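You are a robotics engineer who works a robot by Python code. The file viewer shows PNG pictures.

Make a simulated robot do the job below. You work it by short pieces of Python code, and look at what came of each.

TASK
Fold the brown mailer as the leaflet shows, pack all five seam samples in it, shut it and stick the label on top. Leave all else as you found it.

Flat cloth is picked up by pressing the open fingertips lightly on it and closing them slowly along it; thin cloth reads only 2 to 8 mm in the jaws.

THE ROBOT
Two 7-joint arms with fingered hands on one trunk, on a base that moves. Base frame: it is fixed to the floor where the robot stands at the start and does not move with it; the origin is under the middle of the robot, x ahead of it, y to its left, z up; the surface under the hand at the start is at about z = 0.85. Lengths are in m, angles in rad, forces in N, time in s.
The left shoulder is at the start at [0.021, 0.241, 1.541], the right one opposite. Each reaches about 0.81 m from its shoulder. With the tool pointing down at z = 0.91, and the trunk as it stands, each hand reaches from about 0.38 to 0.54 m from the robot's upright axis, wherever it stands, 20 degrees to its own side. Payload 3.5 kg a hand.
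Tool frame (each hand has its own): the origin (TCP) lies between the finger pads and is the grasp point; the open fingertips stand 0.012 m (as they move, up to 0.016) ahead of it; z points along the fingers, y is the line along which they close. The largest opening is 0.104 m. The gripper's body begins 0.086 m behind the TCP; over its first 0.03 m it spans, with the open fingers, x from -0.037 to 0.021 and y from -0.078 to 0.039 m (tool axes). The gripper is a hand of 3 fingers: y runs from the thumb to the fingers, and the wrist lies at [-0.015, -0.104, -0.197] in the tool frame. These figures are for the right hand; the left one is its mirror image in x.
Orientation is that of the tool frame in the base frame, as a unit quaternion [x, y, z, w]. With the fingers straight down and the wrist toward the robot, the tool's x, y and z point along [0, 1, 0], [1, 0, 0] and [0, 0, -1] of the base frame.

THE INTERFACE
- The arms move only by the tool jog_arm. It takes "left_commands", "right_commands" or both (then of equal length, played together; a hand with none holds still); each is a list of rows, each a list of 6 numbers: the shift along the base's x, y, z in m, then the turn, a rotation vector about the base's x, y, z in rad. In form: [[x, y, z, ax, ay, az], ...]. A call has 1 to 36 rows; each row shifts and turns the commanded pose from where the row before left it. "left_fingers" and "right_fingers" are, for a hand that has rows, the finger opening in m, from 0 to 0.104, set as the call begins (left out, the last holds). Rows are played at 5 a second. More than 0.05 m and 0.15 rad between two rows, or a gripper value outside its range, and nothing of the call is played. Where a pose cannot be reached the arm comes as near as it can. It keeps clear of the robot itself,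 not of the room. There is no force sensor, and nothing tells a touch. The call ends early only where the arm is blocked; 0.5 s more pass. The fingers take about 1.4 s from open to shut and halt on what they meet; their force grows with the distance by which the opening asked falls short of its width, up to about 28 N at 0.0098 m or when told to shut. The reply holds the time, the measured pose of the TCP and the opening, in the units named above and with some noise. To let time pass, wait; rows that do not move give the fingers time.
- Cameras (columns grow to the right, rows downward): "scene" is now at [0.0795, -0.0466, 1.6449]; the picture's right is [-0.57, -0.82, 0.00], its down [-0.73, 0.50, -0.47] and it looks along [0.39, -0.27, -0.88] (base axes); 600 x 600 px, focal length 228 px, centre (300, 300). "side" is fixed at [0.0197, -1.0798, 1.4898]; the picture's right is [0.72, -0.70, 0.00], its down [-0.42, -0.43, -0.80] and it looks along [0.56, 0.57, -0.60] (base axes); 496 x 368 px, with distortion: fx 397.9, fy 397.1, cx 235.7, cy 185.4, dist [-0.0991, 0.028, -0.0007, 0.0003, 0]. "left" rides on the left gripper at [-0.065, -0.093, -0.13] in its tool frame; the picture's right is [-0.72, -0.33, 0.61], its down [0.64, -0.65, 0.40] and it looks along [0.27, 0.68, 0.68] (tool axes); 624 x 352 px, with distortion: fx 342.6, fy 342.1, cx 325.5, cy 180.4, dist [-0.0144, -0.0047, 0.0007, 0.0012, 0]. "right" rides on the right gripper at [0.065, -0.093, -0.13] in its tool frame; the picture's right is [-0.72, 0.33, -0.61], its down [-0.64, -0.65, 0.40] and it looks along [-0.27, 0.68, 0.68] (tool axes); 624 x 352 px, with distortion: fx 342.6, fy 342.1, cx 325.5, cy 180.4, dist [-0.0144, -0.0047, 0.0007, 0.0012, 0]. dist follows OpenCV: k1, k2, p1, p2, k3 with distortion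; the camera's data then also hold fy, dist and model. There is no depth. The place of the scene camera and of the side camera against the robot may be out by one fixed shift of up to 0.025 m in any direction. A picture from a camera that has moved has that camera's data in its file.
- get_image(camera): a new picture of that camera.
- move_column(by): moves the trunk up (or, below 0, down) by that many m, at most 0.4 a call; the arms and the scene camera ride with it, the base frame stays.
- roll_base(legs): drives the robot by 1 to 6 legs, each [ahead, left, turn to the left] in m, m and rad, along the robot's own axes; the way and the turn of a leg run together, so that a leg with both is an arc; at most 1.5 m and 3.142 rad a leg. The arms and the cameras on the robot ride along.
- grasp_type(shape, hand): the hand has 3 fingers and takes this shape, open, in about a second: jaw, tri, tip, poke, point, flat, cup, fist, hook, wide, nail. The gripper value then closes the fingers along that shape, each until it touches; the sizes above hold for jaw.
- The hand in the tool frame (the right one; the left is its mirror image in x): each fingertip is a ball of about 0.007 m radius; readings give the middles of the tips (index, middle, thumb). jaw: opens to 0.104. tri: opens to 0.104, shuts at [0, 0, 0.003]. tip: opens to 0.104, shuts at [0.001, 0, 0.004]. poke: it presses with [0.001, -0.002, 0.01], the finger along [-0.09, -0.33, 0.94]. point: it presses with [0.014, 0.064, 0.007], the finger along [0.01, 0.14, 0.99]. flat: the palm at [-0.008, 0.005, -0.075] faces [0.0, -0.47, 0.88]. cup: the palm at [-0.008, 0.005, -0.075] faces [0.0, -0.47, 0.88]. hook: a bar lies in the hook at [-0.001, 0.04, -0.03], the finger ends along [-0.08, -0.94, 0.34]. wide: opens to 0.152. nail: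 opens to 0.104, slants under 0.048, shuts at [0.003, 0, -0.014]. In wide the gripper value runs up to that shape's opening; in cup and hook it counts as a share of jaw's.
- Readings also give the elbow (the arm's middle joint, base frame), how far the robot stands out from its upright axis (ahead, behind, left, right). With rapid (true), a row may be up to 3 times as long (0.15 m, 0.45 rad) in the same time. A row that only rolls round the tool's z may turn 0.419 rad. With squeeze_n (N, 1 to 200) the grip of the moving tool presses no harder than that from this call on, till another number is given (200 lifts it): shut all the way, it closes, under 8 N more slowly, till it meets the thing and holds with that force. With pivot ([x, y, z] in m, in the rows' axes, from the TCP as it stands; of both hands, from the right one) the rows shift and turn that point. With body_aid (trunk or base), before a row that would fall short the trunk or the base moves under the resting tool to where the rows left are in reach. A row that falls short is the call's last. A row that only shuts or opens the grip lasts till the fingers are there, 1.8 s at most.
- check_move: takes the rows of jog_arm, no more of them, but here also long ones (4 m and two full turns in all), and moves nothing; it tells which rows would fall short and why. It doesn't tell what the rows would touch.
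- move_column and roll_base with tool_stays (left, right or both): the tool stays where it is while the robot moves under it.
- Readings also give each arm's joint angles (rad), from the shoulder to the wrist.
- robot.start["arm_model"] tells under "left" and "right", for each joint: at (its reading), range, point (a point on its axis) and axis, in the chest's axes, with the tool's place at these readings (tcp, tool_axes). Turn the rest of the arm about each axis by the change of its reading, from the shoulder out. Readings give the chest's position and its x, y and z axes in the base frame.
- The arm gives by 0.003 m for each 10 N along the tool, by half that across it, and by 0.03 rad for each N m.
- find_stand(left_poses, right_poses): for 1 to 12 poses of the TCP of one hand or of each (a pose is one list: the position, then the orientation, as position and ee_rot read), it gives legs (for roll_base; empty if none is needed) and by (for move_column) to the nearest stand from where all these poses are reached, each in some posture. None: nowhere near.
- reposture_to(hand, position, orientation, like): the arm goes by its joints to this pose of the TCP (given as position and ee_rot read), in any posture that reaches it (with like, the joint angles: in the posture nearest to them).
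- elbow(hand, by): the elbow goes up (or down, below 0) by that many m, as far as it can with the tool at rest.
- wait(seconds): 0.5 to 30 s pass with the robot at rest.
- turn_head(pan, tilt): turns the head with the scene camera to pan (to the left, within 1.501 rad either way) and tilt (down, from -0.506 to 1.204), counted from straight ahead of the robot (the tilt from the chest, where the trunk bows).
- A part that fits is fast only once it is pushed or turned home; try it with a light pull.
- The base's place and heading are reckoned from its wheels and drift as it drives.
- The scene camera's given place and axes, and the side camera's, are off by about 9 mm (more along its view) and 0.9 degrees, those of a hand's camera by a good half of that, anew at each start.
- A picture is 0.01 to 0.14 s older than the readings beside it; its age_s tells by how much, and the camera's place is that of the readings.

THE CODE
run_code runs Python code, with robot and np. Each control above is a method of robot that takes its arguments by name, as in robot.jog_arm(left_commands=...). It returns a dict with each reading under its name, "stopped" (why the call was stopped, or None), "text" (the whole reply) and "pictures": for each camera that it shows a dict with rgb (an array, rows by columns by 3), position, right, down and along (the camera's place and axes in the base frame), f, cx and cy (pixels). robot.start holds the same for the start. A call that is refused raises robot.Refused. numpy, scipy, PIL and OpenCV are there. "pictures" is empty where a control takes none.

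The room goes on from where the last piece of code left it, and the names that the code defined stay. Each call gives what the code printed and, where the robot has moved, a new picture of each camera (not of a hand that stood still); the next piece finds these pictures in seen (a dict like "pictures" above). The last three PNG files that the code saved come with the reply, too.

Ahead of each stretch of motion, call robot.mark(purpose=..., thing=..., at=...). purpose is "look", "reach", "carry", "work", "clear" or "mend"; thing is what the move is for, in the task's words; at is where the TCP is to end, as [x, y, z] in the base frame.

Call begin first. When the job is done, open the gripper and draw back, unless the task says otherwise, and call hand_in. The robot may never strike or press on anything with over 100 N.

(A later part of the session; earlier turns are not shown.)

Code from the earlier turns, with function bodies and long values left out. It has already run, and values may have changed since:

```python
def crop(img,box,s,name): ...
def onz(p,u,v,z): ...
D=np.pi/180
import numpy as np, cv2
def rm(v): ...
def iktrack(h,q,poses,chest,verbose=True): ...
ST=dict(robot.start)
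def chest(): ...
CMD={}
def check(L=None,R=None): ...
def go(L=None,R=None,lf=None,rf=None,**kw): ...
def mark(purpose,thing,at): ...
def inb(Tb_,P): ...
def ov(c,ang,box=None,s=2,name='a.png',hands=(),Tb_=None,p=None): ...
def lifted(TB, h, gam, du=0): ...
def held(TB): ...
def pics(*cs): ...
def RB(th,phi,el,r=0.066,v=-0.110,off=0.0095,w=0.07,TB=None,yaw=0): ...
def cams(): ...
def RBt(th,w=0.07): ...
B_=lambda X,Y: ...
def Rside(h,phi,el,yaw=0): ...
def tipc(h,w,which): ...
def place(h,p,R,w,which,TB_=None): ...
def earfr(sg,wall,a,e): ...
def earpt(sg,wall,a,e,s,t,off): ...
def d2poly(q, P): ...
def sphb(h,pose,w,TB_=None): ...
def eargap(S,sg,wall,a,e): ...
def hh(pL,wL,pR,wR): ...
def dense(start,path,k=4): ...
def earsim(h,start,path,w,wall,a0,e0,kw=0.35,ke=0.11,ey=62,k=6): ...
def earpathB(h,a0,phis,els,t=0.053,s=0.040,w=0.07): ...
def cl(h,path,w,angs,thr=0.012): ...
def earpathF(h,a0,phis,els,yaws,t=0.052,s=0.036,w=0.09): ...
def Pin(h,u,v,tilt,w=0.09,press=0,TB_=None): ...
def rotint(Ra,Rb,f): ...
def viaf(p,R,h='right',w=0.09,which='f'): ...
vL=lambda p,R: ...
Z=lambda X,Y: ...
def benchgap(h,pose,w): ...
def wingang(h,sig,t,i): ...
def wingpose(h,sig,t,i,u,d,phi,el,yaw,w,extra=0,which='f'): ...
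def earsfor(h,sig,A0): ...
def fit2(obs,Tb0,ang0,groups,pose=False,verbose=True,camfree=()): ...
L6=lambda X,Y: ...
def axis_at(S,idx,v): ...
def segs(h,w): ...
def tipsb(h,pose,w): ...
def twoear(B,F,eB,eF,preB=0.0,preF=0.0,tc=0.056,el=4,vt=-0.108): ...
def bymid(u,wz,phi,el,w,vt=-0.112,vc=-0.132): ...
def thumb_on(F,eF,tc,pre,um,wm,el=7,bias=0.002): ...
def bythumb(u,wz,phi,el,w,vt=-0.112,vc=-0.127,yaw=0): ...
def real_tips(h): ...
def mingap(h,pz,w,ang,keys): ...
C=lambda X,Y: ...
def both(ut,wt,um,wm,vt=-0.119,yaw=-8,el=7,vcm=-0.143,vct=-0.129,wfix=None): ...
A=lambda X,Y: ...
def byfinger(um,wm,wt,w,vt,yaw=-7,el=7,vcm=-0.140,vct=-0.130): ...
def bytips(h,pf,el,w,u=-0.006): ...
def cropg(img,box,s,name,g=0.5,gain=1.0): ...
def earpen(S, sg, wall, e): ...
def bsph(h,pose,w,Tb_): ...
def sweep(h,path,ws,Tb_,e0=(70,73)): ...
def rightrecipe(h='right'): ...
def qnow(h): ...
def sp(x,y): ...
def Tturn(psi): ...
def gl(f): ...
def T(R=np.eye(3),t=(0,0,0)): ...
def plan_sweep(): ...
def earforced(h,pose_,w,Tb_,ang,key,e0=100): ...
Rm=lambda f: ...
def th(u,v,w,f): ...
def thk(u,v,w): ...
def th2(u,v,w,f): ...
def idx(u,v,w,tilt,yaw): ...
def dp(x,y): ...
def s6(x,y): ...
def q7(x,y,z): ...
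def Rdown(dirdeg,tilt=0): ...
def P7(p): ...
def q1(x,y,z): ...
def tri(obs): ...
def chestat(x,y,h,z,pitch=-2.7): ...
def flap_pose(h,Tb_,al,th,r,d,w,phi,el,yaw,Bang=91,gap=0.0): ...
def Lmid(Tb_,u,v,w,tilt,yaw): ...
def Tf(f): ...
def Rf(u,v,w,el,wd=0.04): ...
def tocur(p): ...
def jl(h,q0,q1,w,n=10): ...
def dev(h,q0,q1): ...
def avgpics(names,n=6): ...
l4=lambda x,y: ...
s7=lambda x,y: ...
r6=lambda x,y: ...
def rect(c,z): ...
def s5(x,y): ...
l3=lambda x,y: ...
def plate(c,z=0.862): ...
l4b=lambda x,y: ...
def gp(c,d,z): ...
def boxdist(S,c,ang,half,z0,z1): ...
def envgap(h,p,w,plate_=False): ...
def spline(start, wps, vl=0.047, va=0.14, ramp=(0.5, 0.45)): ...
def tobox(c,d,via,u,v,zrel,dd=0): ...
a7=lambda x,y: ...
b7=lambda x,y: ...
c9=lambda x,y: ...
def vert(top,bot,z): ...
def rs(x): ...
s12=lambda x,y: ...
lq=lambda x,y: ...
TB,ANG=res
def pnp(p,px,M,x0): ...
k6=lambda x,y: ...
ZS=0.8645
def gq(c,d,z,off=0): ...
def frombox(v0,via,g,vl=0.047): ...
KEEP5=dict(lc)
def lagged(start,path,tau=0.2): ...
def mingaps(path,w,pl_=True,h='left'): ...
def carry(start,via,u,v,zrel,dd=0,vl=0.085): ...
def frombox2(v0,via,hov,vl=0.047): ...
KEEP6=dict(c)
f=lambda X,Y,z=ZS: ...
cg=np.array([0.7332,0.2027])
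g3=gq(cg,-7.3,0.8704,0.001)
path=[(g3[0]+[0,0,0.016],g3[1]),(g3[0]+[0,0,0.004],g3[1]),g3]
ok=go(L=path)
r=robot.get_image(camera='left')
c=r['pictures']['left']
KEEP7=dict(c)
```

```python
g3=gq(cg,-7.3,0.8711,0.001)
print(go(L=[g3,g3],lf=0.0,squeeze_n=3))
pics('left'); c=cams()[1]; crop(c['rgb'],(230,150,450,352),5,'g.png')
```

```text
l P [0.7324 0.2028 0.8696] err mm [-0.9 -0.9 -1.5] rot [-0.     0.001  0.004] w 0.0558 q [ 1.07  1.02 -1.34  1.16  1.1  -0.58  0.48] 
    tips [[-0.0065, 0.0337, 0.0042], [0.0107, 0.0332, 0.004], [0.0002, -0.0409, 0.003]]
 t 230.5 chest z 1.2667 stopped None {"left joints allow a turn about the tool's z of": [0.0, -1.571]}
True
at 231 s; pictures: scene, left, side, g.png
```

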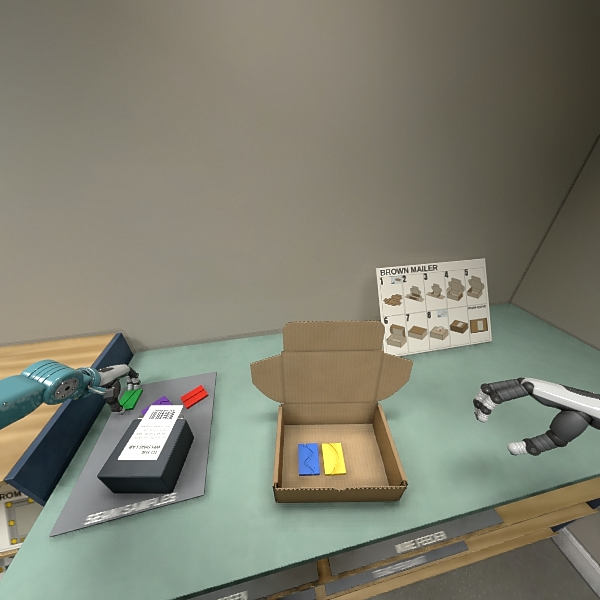

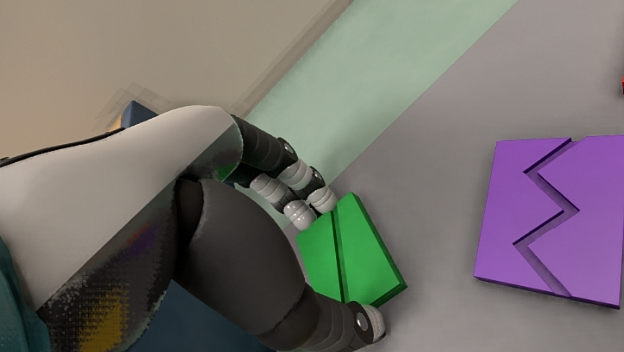

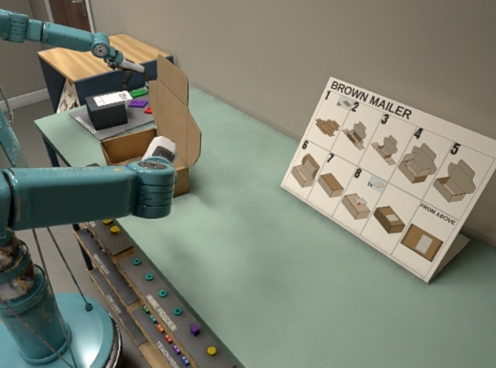

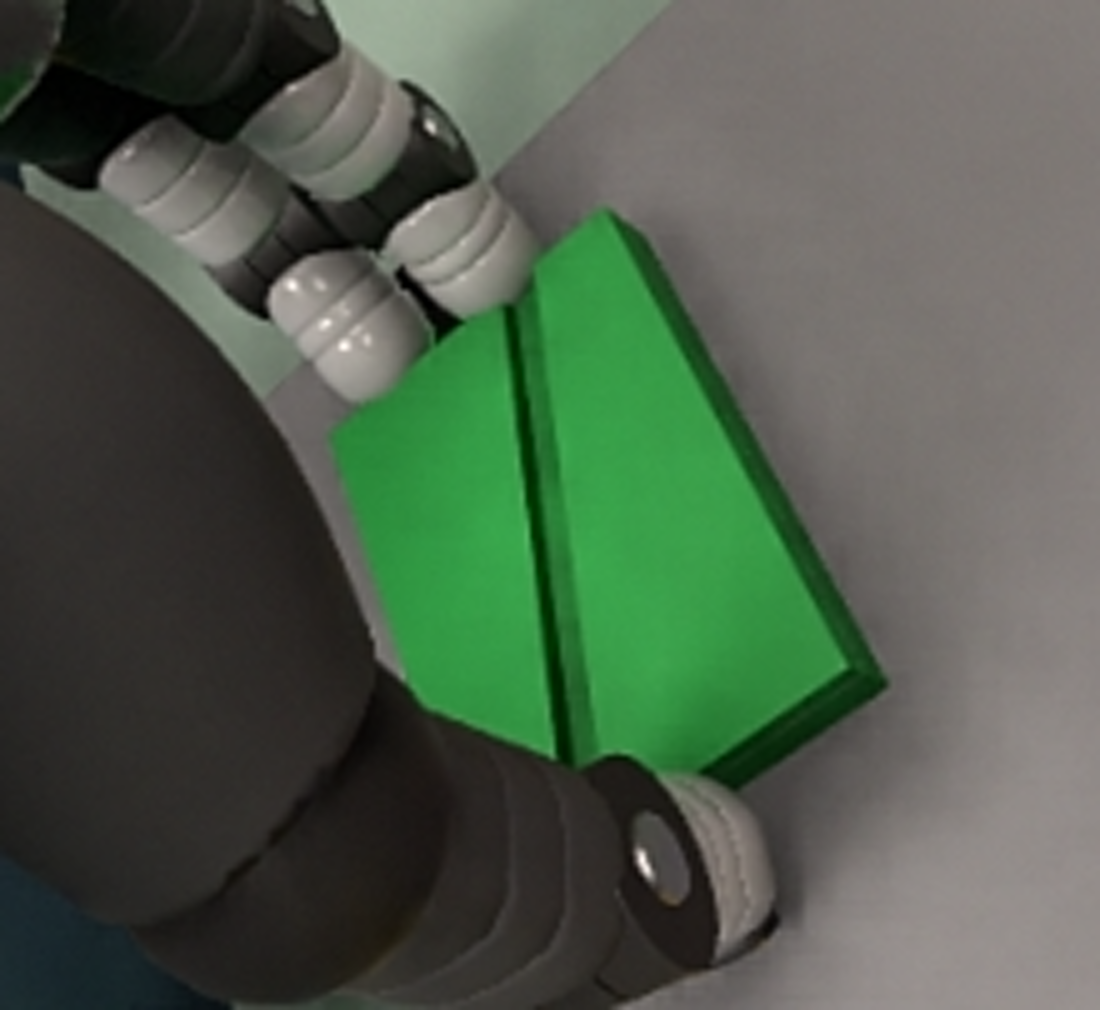

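```python
avgpics(['scene'],3); s=cams()[0]
from scipy import ndimage as ndi
def blob(s,col):
    I=s['rgb'].astype(float); R_,G_,B_=I[...,0],I[...,1],I[...,2]
    m={'y':(R_>170)&(G_>150)&(B_<90),'b':(B_>140)&(R_<100)&(G_<140),'g':(G_>110)&(R_<80)&(B_<90),'p':(B_>120)&(G_<90)&(R_>80),'r':(R_>160)&(G_<70)&(B_<70)}[col]
    m[:415]=0; m[500:]=0; m[:,:270]=0; m[:,410:]=0
    yy,xx=np.nonzero(ndi.binary_closing(m,iterations=2))
    if len(xx)==0: return None
    X=np.array([inb(TB,onz(s,x,y,0.861)) for x,y in zip(xx,yy)]) if inb.__code__.co_argcount==2 else None
    return X.mean(0).round(4),X.min(0).round(4),X.max(0).round(4)
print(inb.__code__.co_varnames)
print(blob(s,'b'),blob(s,'y'))
via=[gp((0.728,0.195),-7.3,0.955),gp((0.69,0.15),-8,0.992),gp((0.60,0.05),-9,1.0),gp((0.50,-0.09),-10,0.998)]
path=carry(g3,via,u=-0.002,v=-0.054,zrel=0.8675,vl=0.048)
print(len(path),mingaps(path,0.057)); print([envgap('left',p,0.057,True) for p in path]); print(check(L=path))
ov('scene',ANG,(235,320,425,520),5,'o.png',(),TB)
```

```text
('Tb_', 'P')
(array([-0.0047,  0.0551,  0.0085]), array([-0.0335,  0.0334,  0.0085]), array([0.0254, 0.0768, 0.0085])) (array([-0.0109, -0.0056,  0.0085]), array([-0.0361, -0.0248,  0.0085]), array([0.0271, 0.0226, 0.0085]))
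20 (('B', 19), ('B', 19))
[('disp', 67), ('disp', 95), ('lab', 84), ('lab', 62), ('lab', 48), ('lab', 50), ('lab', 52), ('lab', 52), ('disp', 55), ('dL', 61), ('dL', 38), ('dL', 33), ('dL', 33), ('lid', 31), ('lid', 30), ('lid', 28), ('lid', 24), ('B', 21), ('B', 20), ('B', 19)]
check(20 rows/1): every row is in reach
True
at 231 s; pictures: scene, side, o.png
```

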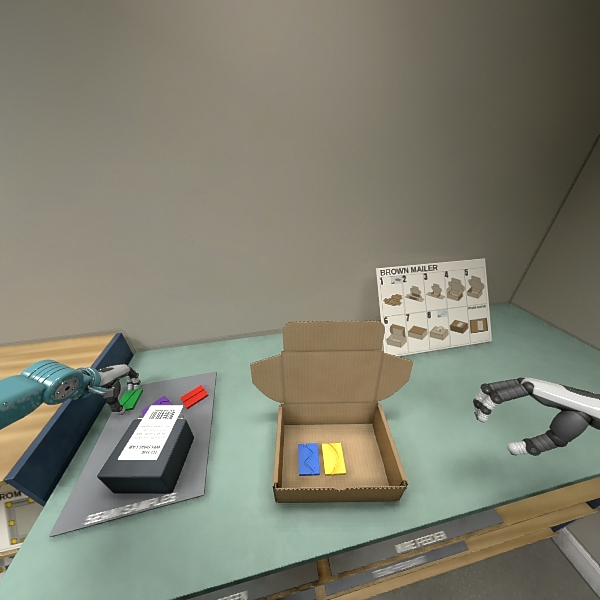

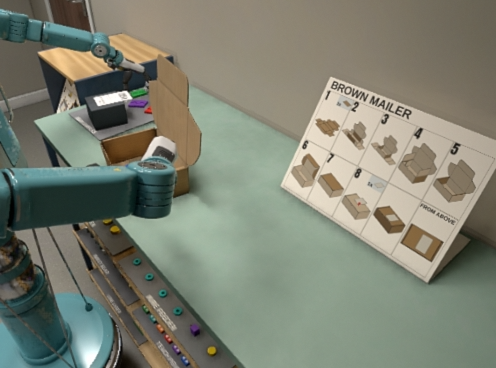

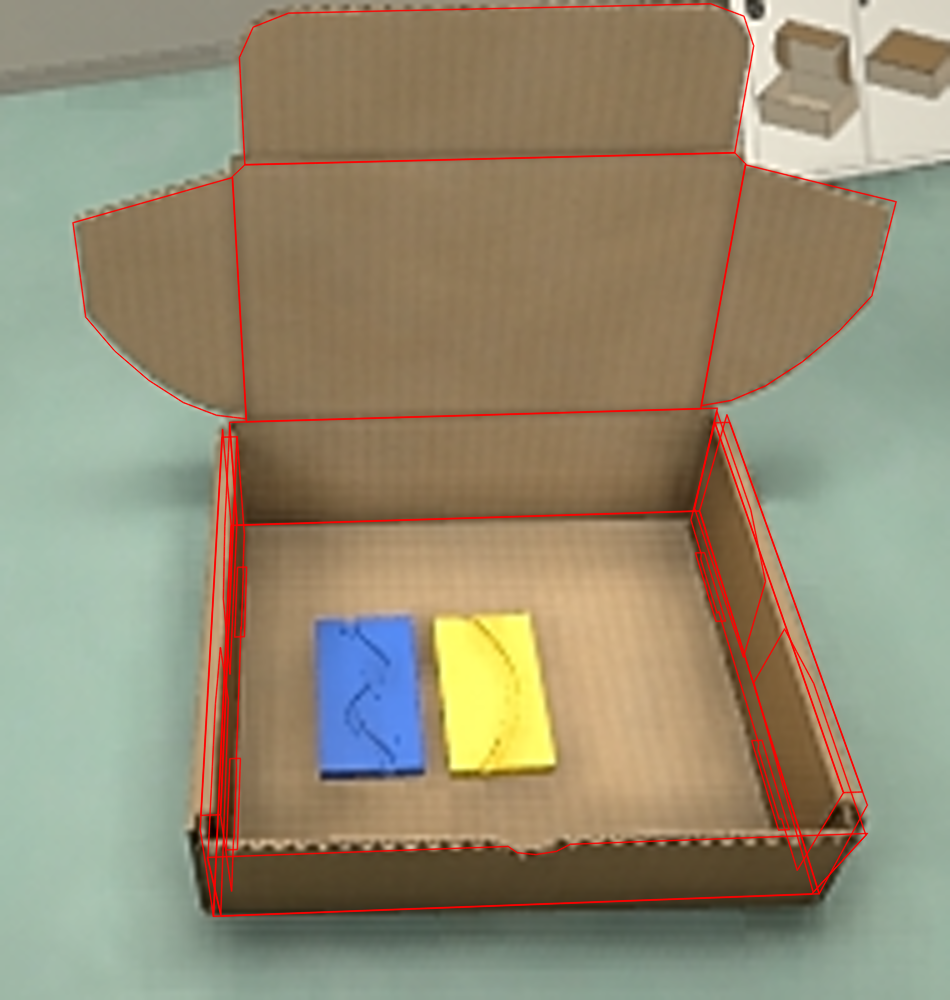

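```python
gaph=hh(path[-1],0.057,CMD['right'],0.04); print(gaph)
gh=gaph if np.isscalar(gaph) else [x for x in np.atleast_1d(gaph) if isinstance(x,(int,float,np.floating,np.integer))][0]
if gh>0.03:
    mark('carry','green seam sample',path[-1][0]); print(go(L=path))
```

```text
0.10212205965766422
 l P [ 0.4351 -0.3352  0.8655] err mm [-0.7  0.2 -2. ] rot [0.002 0.004 0.004] w 0.0549 q [ 1.06 -0.15 -1.62  1.37  0.35 -1.52  1.62] 
    tips [[-0.0065, 0.0337, 0.0042], [0.0107, 0.0332, 0.004], [0.0004, -0.0391, 0.0031]]
 t 234.9 chest z 1.2664 stopped None {"left joints allow a turn about the tool's z of": [1.396, -0.524]}
True
at 235 s; pictures: scene, left, side
```

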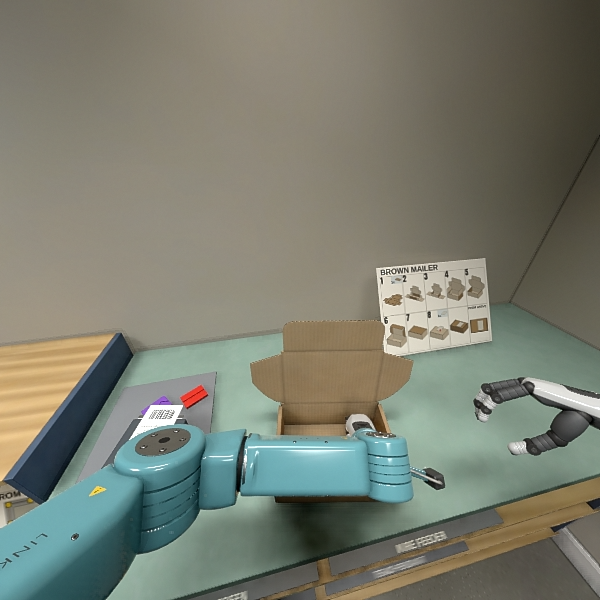

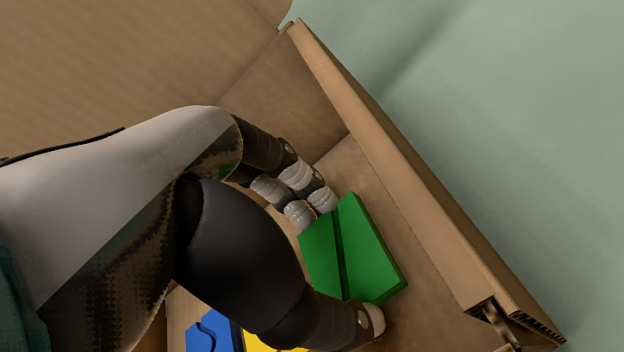

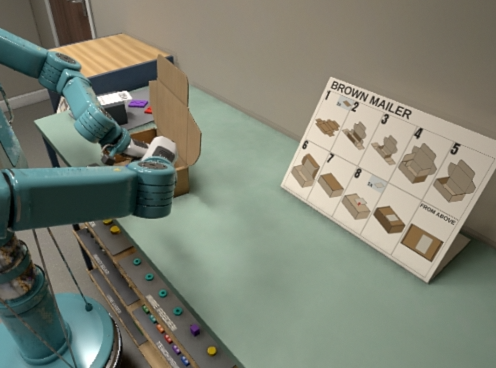

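```python
pics('left'); KEEP8=dict(cams()[1])
crop(KEEP7['rgb'],(450,110,624,330),5,'g.png')
```

```text
at 235 s; pictures: g.png
```

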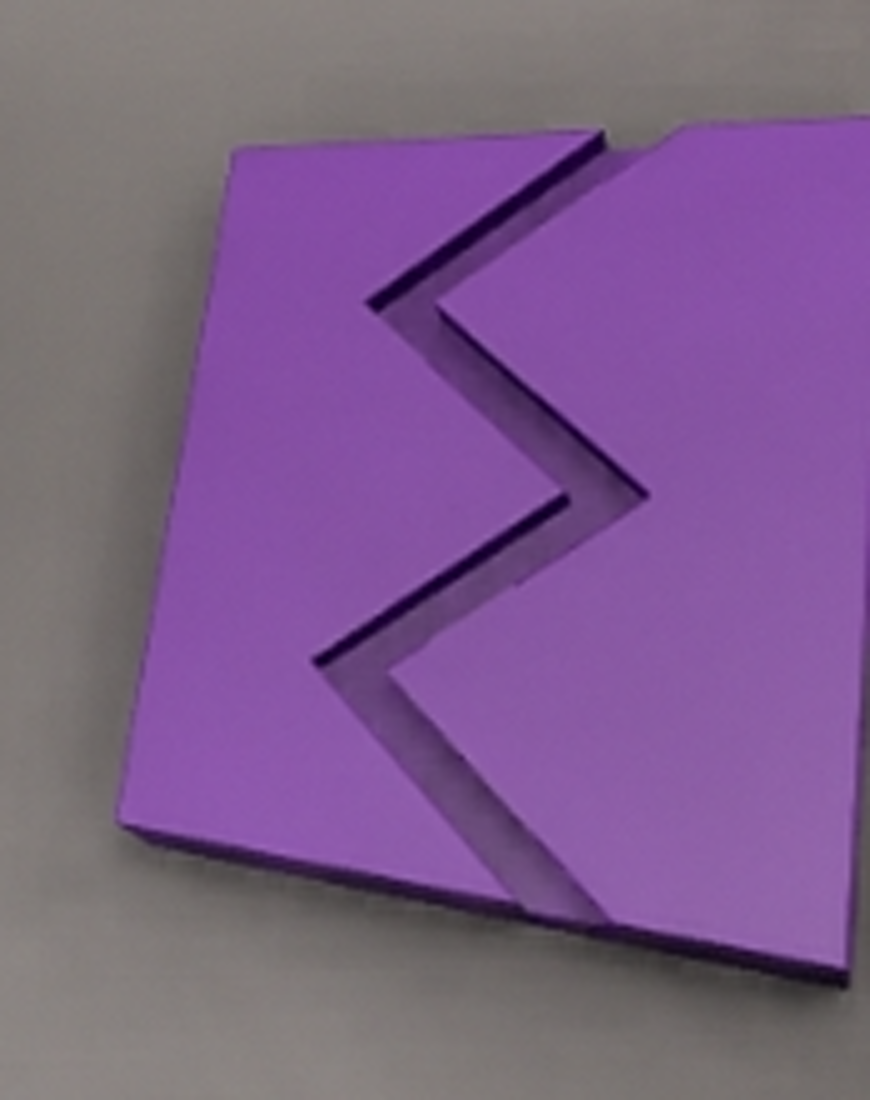

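```python
f=lambda X,Y,z=0.8635: onz(KEEP7,450+(X+0.5)/5-0.5,110+(Y+0.5)/5-0.5,z)[:2]
a,b,d=f(232,150),f(118,822),f(843,968)
cp=(a+d)/2; dp=np.degrees(np.arctan2(*(a-b)[::-1])); print(cp,dp,np.linalg.norm(a-b),np.linalg.norm(b-d),np.degrees(np.arctan2(*(b-d)[::-1]))-90)
ex=np.array([-np.sin(dp*D),np.cos(dp*D)])
print('groove x',[((f(*p)-cp)@ex).round(4) for p in[(604,130),(683,126),(520,903),(608,921)]])
for off in (0,0.002,0.004):
    g4=gq(cp,dp,0.8705,off); print(off,envgap('left',g4,0.076),envgap('left',g4,0.056))
# label corners from KEEP5
crop(KEEP5['rgb'] if isinstance(KEEP5,dict) else KEEP5[1]['rgb'],(0,0,624,352),2,'k5.png')
```

```text
[0.68048662 0.125265  ] -52.85938714238191 0.05750783521433143 0.04189791293937208 -53.20045245016044
groove x [np.float64(-0.0052), np.float64(-0.0099), np.float64(-0.0047), np.float64(-0.0094)]
0 ('disp', 25) ('disp', 25)
0.002 ('disp', 27) ('disp', 27)
0.004 ('disp', 29) ('disp', 29)
at 235 s; pictures: k5.png
```

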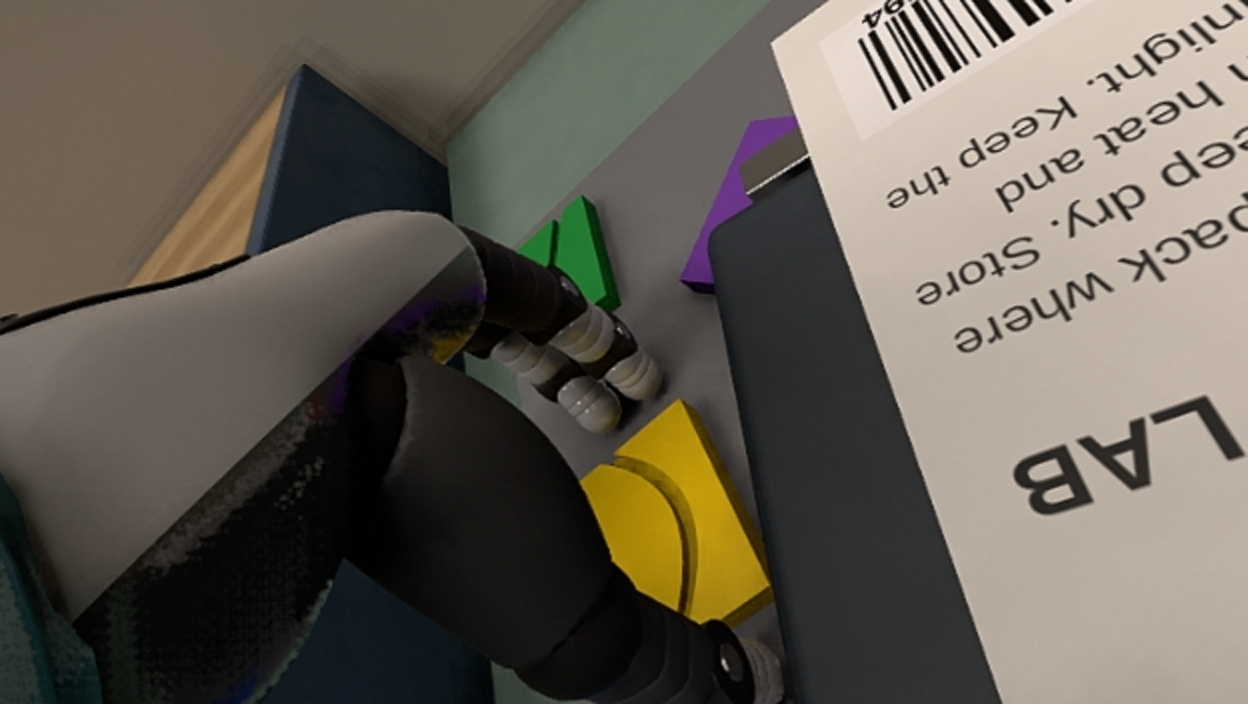

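```python
print({k:(np.round(v,4) if k!='rgb' and not isinstance(v,str) else None) for k,v in KEEP7.items()})
print({k:(np.round(v,4) if k!='rgb' and not isinstance(v,str) else None) for k,v in KEEP6.items()})
print(a,b,d)
p6=lambda X,Y:(300+(X+0.5)/4-0.5,170+(Y+0.5)/4-0.5); p7=lambda X,Y:(450+(X+0.5)/5-0.5,110+(Y+0.5)/5-0.5)
print(tri([(KEEP6,p6(874,48)),(KEEP7,p7(232,150))]),tri([(KEEP6,p6(796,536)),(KEEP7,p7(118,822))]))
for z in (0.856,0.858,0.86,0.862): print(z,f(232,150,z).round(4),f(118,822,z).round(4),f(843,968,z).round(4),np.linalg.norm(f(232,150,z)-f(118,822,z)).round(4),np.linalg.norm(f(843,968,z)-f(118,822,z)).round(4))
s=cams()[0]; crop(s['rgb'],(110,370,220,440),10,'s.png')
```

```text
{'position': array([0.6302, 0.1502, 0.9977]), 'right': array([-0.4058, -0.6765, -0.6147]), 'down': array([-0.5642,  0.7145, -0.4138]), 'along': array([ 0.719 ,  0.1788, -0.6715]), 'f': np.float64(342.6), 'cx': np.float64(325.5), 'cy': np.float64(180.4), 'fy': np.float64(342.1), 'dist': array([-0.0144, -0.0047,  0.0007,  0.0012,  0.    ]), 'model': None, 'age_s': np.float64(0.048), 'rgb': None}
{'position': array([0.6305, 0.1439, 1.038 ]), 'right': array([-0.393 , -0.6804, -0.6186]), 'down': array([-0.5681,  0.7086, -0.4185]), 'along': array([ 0.7231,  0.187 , -0.665 ]), 'f': np.float64(342.6), 'cx': np.float64(325.5), 'cy': np.float64(180.4), 'fy': np.float64(342.1), 'dist': array([-0.0144, -0.0047,  0.0007,  0.0012,  0.    ]), 'model': None, 'age_s': np.float64(0.04), 'rgb': None}
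[0.71462205 0.11489243] [0.67990036 0.16073515] [0.64635119 0.13563758]
(array([0.72888294, 0.1072419 , 0.83958836]), [np.float64(0.0015641043123168108), np.float64(0.0015641043123170298)]) (array([0.67965215, 0.15984388, 0.86385594]), [np.float64(0.0008649442490459865), np.float64(0.0008649442490460222)])
0.856 [0.7193 0.1129] [0.6827 0.1613] [0.6473 0.1348] 0.0607 0.0442
0.858 [0.7181 0.1134] [0.6819 0.1612] [0.647 0.135] 0.0599 0.0436
0.86 [0.7168 0.114 ] [0.6812 0.161 ] [0.6468 0.1353] 0.059 0.043
0.862 [0.7156 0.1145] [0.6805 0.1609] [0.6465 0.1355] 0.0582 0.0424
at 235 s; pictures: s.png
```

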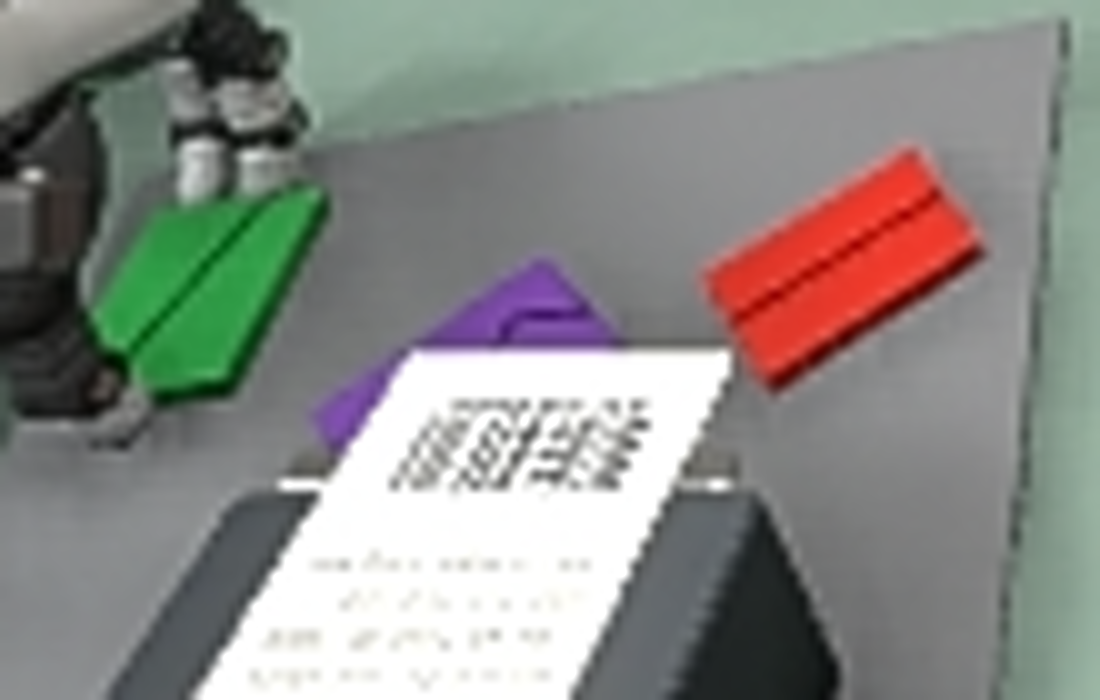

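```python
cp=np.array([0.6803,0.1216]); dp=-52.9
g4=gq(cp,dp,0.8708,0.003); hov=(g4[0]+[0,0,0.03],g4[1])
via=[gp((0.505,-0.11),-20,0.985),gp((0.62,0.04),-36,0.99),gp((0.677,0.113),-50,0.972),(g4[0]+[0,0,0.07],g4[1])]
path=frombox2(-0.054,via,hov)
print(len(path),mingaps(path+[g4],0.076,False))
print([envgap('left',p,0.076,False) for p in path+[g4]])
print(check(L=path+[g4]))
_=iktrack('left',qnow('left'),path+[g4],chest(),True)
```

```text
17 (('B', 15), ('dL', 13))
[('B', 15), ('B', 18), ('lid', 22), ('lid', 27), ('lid', 29), ('lid', 28), ('dL', 24), ('dL', 18), ('dL', 19), ('dL', 43), ('disp', 52), ('lab', 45), ('lab', 44), ('lab', 40), ('disp', 39), ('disp', 36), ('disp', 34), ('disp', 26)]
check(18 rows/1): every row is in reach
True
l [ 0.96 -0.14 -1.51  1.38  0.22 -1.55  1.51] err 0.000 0.00 elb [ 0.26  0.17 -0.17] wr [ 0.31 -0.11 -0.18]
l [ 0.91 -0.15 -1.39  1.44  0.14 -1.63  1.41] err 0.000 0.00 elb [ 0.25  0.17 -0.18] wr [ 0.3  -0.11 -0.15]
l [ 0.89 -0.16 -1.28  1.54  0.11 -1.74  1.32] err 0.000 0.00 elb [ 0.25  0.17 -0.18] wr [ 0.3  -0.1  -0.12]
l [ 0.88 -0.1  -1.19  1.7   0.1  -1.86  1.23] err 0.000 0.00 elb [ 0.26  0.18 -0.18] wr [ 0.3  -0.07 -0.08]
l [ 0.84  0.01 -1.12  1.87  0.11 -1.92  1.17] err 0.000 0.00 elb [ 0.25  0.22 -0.19] wr [ 0.29 -0.03 -0.07]
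l [ 0.8   0.14 -1.05  2.02  0.14 -1.93  1.1 ] err 0.000 0.00 elb [ 0.25  0.26 -0.2 ] wr [ 0.29  0.02 -0.06]
l [ 0.76  0.28 -0.97  2.13  0.2  -1.89  1.03] err 0.000 0.00 elb [ 0.24  0.3  -0.2 ] wr [ 0.3   0.07 -0.06]
l [ 0.72  0.42 -0.88  2.2   0.29 -1.82  0.96] err 0.000 0.00 elb [ 0.22  0.34 -0.2 ] wr [ 0.3   0.12 -0.06]
l [ 0.67  0.55 -0.75  2.23  0.4  -1.72  0.84] err 0.000 0.00 elb [ 0.2   0.38 -0.2 ] wr [ 0.31  0.17 -0.06]
l [ 0.63  0.66 -0.62  2.19  0.52 -1.6   0.7 ] err 0.000 0.00 elb [ 0.18  0.41 -0.19] wr [ 0.33  0.21 -0.05]
l [ 0.6   0.75 -0.52  2.11  0.67 -1.47  0.53] err 0.000 0.00 elb [ 0.17  0.44 -0.18] wr [ 0.35  0.26 -0.05]
l [ 0.6   0.83 -0.45  1.98  0.82 -1.36  0.32] err 0.000 0.00 elb [ 0.16  0.45 -0.16] wr [ 0.38  0.31 -0.05]
l [ 0.62  0.87 -0.4   1.82  0.99 -1.28  0.07] err 0.000 0.00 elb [ 0.16  0.46 -0.15] wr [ 0.4   0.36 -0.05]
l [ 0.67  0.88 -0.37  1.61  1.15 -1.24 -0.25] err 0.000 0.00 elb [ 0.16  0.47 -0.14] wr [ 0.42  0.42 -0.05]
l [ 0.7   0.85 -0.35  1.38  1.26 -1.23 -0.58] err 0.000 0.00 elb [ 0.17  0.46 -0.14] wr [ 0.45  0.46 -0.08]
l [ 0.65  0.8  -0.34  1.3   1.26 -1.18 -0.68] err 0.000 0.00 elb [ 0.17  0.45 -0.16] wr [ 0.45  0.46 -0.11]
l [ 0.63  0.77 -0.32  1.25  1.24 -1.16 -0.73] err 0.000 0.00 elb [ 0.17  0.44 -0.16] wr [ 0.45  0.46 -0.13]
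l [ 0.61  0.72 -0.31  1.18  1.23 -1.11 -0.8 ] err 0.000 0.00 elb [ 0.18  0.43 -0.17] wr [ 0.45  0.46 -0.16]
at 235 s; pictures: scene, side
```

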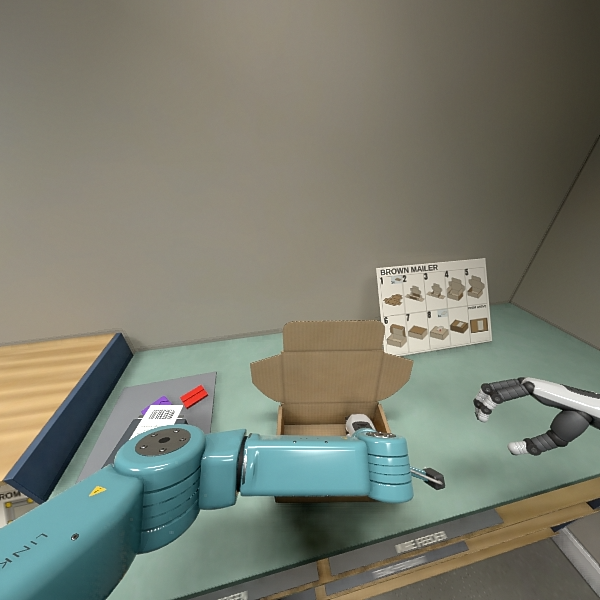

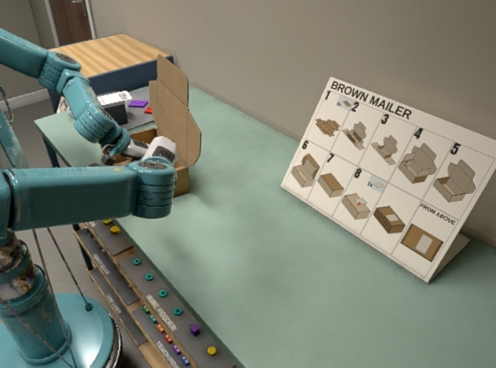

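```python
via=[gp((0.488,-0.10),-15,0.985),gp((0.605,0.045),-33,0.99),gp((0.675,0.112),-50,0.972),(g4[0]+[0,0,0.07],g4[1])]
path=frombox2(-0.054,via,hov)
eg=[envgap('left',p,0.076,False) for p in lagged(CMD['left'],path)]
print(len(path),mingaps(path,0.076,False),min(e[1] for e in eg if e[0]=='dL'))
if check(L=path) and min(e[1] for e in eg if e[0]=='dL')>=20:
    mark('reach','purple seam sample',g4[0]); print(go(L=path,lf=0.076))
    avgpics(['left'],3); c=cams()[1]; KEEP9=dict(c); crop(c['rgb'],(0,0,624,352),2,'g.png')
```

```text
17 (('B', 15), ('B', 15)) 32
check(17 rows/1): every row is in reach
 l P [0.6812 0.1221 0.8994] err mm [-1.5 -1.3 -1.4] rot [0.006 0.005 0.002] w 0.0759 q [ 1.11  1.05 -1.32  1.25  1.8  -0.72 -0.69] 
    tips [[-0.0058, 0.0454, 0.0034], [0.011, 0.0451, 0.0048], [-0.0007, -0.0477, 0.0033]]
 t 239.7 chest z 1.2667 stopped None {"left joints allow a turn about the tool's z of": [0.698, -0.175]}
True
at 240 s; pictures: scene, left, side, g.png
```

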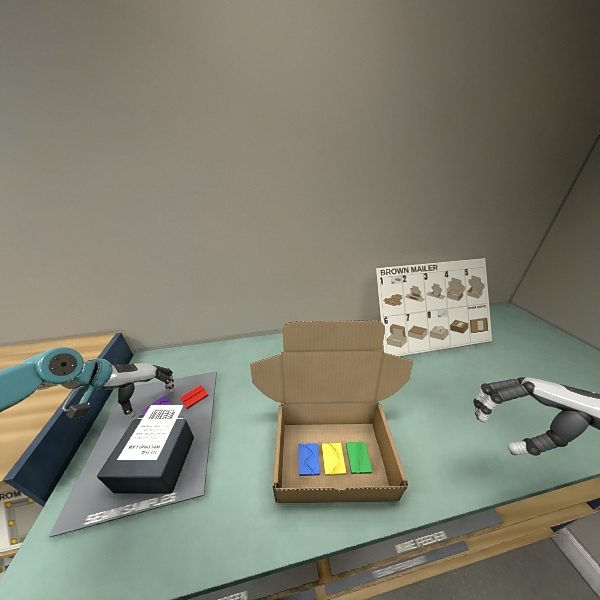

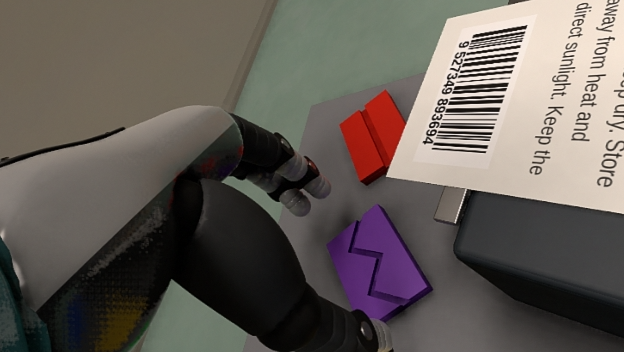

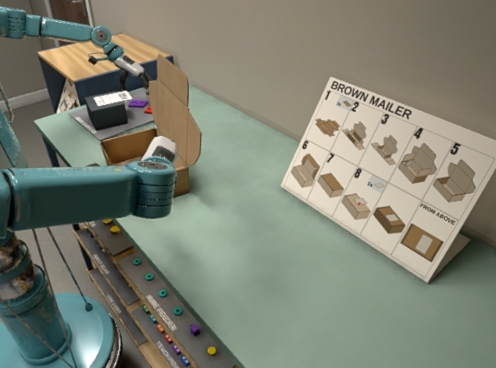

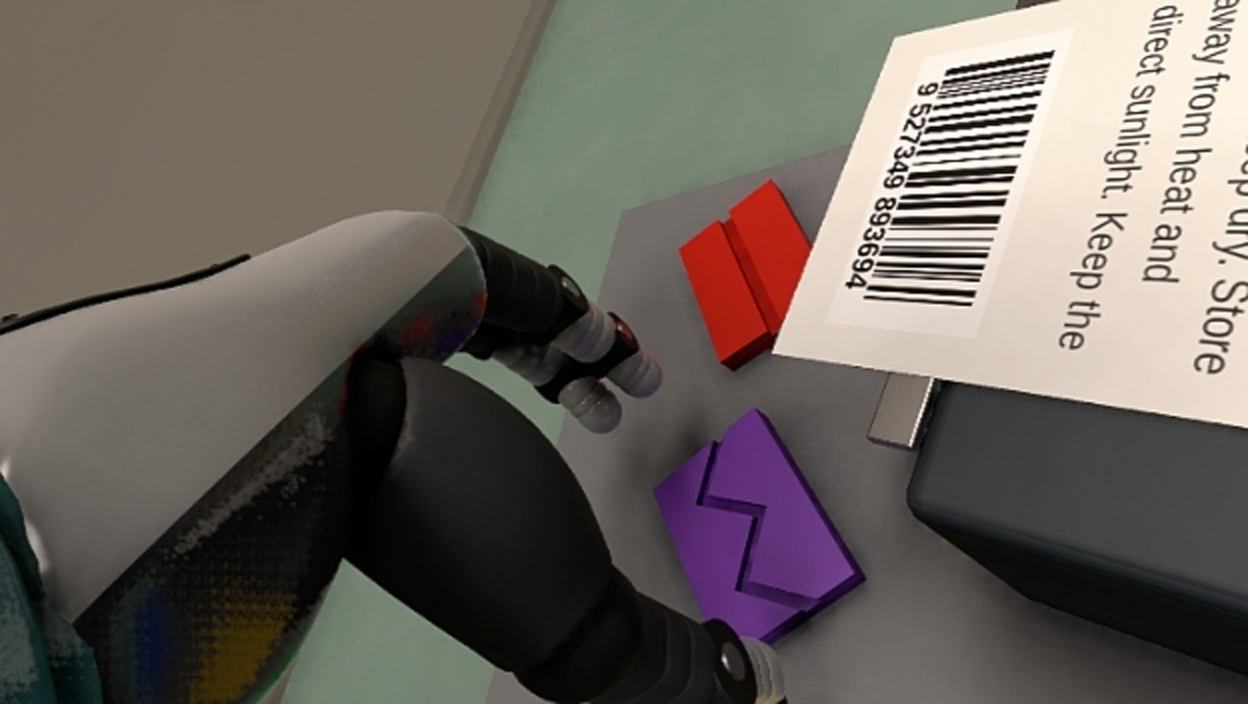

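```python
p9=lambda X,Y:((X+0.5)/2-0.5,(Y+0.5)/2-0.5)
f=lambda X,Y,z=0.8638: onz(KEEP9,*p9(X,Y),z)[:2]
a,b,d=f(755,407),f(653,489),f(857,574); print('purple',((b+d)/2).round(4),np.linalg.norm(a-b).round(4),np.linalg.norm(a-d).round(4),np.degrees(np.arctan2(*(a-d)[::-1])).round(1))
a,b,d=f(771,180),f(680,248),f(722,362); print('red',((a+d)/2).round(4),np.linalg.norm(a-b).round(4),np.linalg.norm(b-d).round(4),np.degrees(np.arctan2(*(b-d)[::-1])).round(1),(np.degrees(np.arctan2(*(b-a)[::-1]))-90).round(1))
K5=KEEP5 if isinstance(KEEP5,dict) else KEEP5[1]
print(tri([(KEEP9,p9(772,354)),(K5,p9(772,42))]))
s=cams()[0]
print(tri([(KEEP9,p9(772,354)),(K5,p9(772,42)),(s,(110+41.0-0.5,370+35.0-0.5))]))
print(tri([(KEEP9,p9(895,38)),(s,(110+73.5-0.5,370+34.9-0.5))]))
for z in (0.925,0.93,0.935):print(z,f(772,354,z).round(4),f(895,38,z).round(4),np.linalg.norm(f(772,354,z)-f(895,38,z)).round(4))
```

```text
purple [0.6825 0.1208] 0.0445 0.0613 -52.7
red [0.694  0.0283] 0.0437 0.0617 -61.5 -62.8
(array([0.63516755, 0.10309799, 0.93249399]), [np.float64(0.0003466459141363042), np.float64(0.00034664591413619596)])
(array([0.63613039, 0.10350884, 0.93381684]), [np.float64(0.001720702054178325), np.float64(0.0015701127222386617), np.float64(0.003125808473474737)])
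(array([0.6156596 , 0.0307643 , 0.93443696]), [np.float64(0.002395493140145998), np.float64(0.0023954931401458674)])
0.925 [0.6398 0.0993] [0.6173 0.0209] 0.0815
0.93 [0.6366 0.1021] [0.6151 0.0273] 0.0778
0.935 [0.6333 0.1049] [0.6129 0.0337] 0.0741
at 240 s; pictures: none, as the robot has not moved
```

```python
cp=np.array([0.6818,0.1212]); g4=gq(cp,-52.8,0.8711,0.003); g4=(g4[0],rm(g4[1][:,0]*(-0.25*D))@g4[1])
path=[(g4[0]+[0,0,0.014],g4[1]),(g4[0]+[0,0,0.003],g4[1]),g4]
ok=go(L=path)
if ok and 0.8685<ST['left_position'][2]<0.8706:
    print(go(L=[g4,g4],lf=0.0,squeeze_n=3))
pics('left'); c=cams()[1]; KEEP10=dict(c); crop(c['rgb'],(230,150,450,352),5,'g.png')
```

```text
l P [0.6841 0.1229 0.8694] err mm [-0.1 -0.1 -1.7] rot [-0.001 -0.    -0.   ] w 0.0759 q [ 1.04  1.   -1.29  1.17  1.84 -0.68 -0.78] 
    tips [[-0.0058, 0.0454, 0.0034], [0.011, 0.0451, 0.0048], [-0.0007, -0.0477, 0.0033]]
 t 240.8 chest z 1.2667 stopped None {"left joints allow a turn about the tool's z of": [0.698, -0.175]}
 l P [0.6829 0.1232 0.8706] err mm [-1.3  0.2 -0.5] rot [ 0.005  0.002 -0.   ] w 0.0619 q [ 1.05  1.   -1.3   1.17  1.84 -0.69 -0.78] 
    tips [[-0.0063, 0.036, 0.004], [0.0111, 0.0347, 0.0041], [-0.0006, -0.0394, 0.0031]]
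 t 241.7 chest z 1.2667 stopped None {"left joints allow a turn about the tool's z of": [0.698, -0.175]}
True
at 242 s; pictures: scene, left, side, g.png
```

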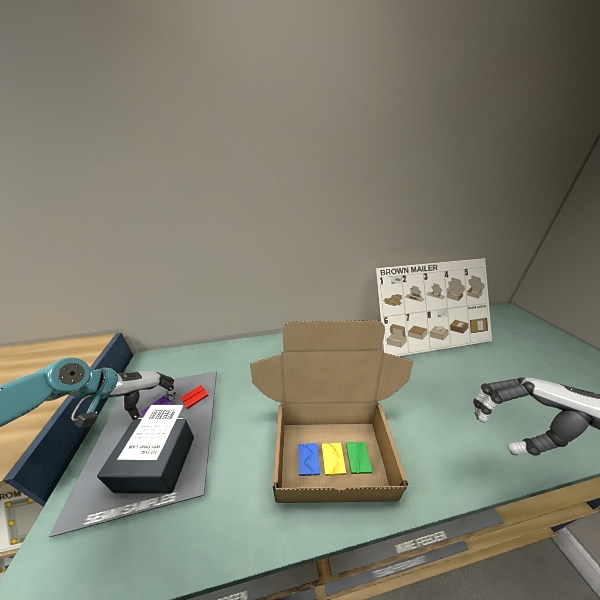

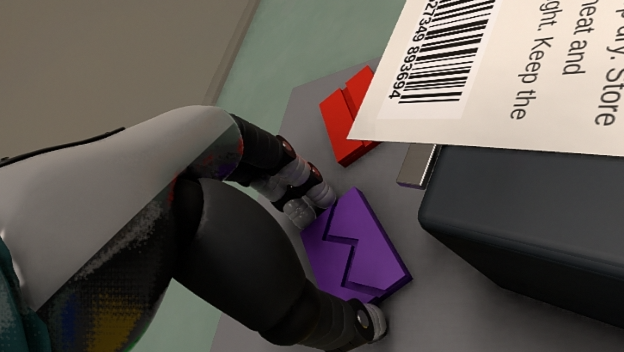

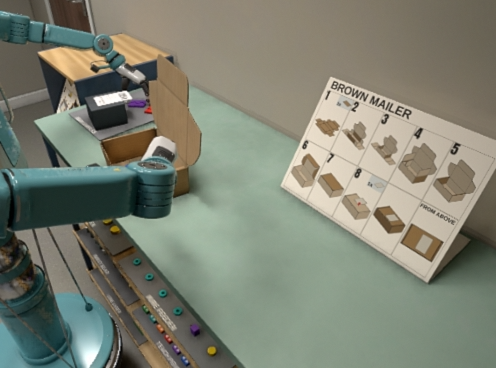

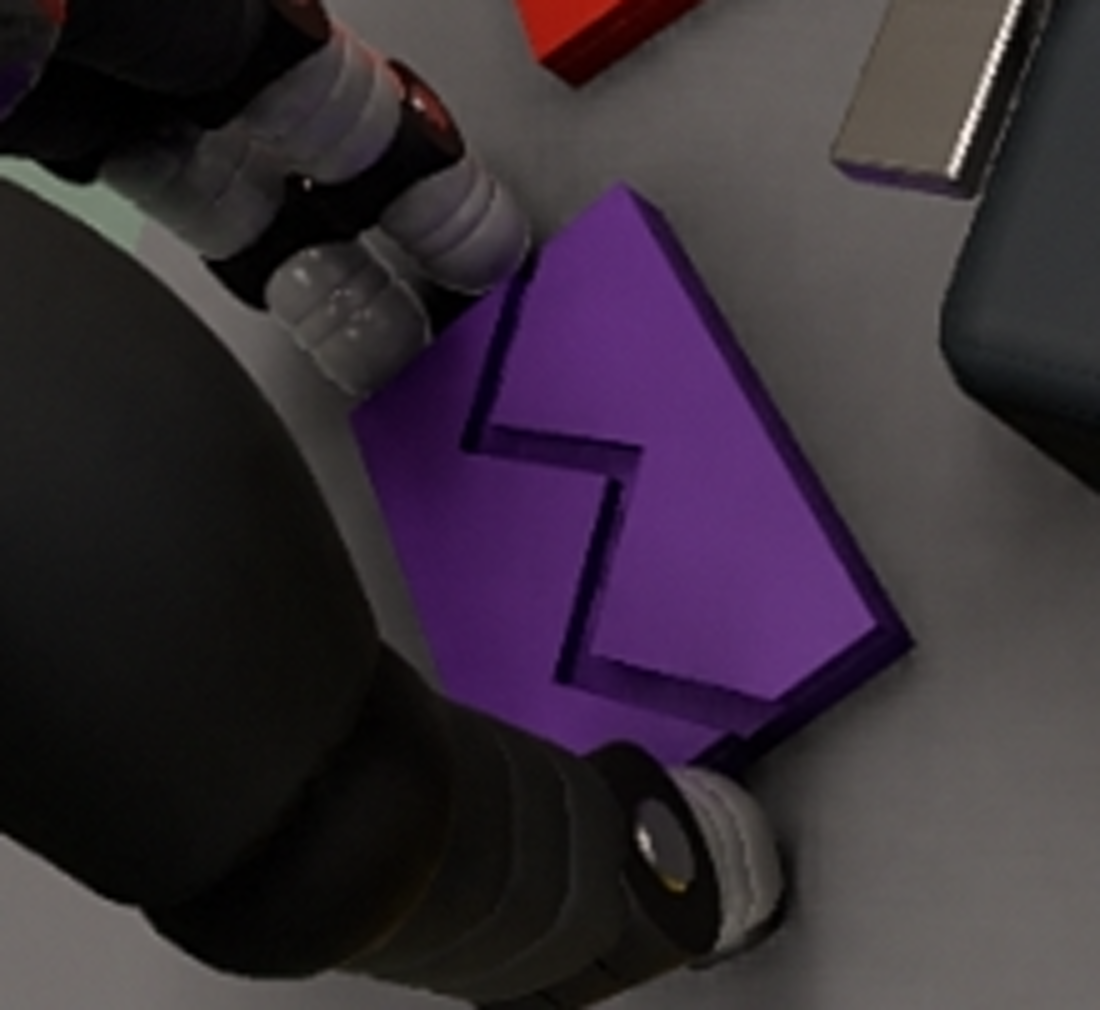

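```python
g4=(g4[0]+[0,0,0.0006],g4[1])
print(go(L=[g4,g4],lf=0.0,squeeze_n=3))
pics('left'); c=cams()[1]; crop(c['rgb'],(230,150,450,352),5,'g.png')
```

```text
l P [0.6831 0.1227 0.8704] err mm [-1.1 -0.3 -1.3] rot [ 0.003  0.003 -0.   ] w 0.0571 q [ 1.05  1.   -1.29  1.17  1.84 -0.68 -0.78] 
    tips [[-0.0066, 0.0329, 0.0041], [0.012, 0.0322, 0.0042], [0.0001, -0.0401, 0.0027]]
 t 242.6 chest z 1.2667 stopped None {"left joints allow a turn about the tool's z of": [0.698, -0.175]}
True
at 243 s; pictures: scene, left, side, g.png
```

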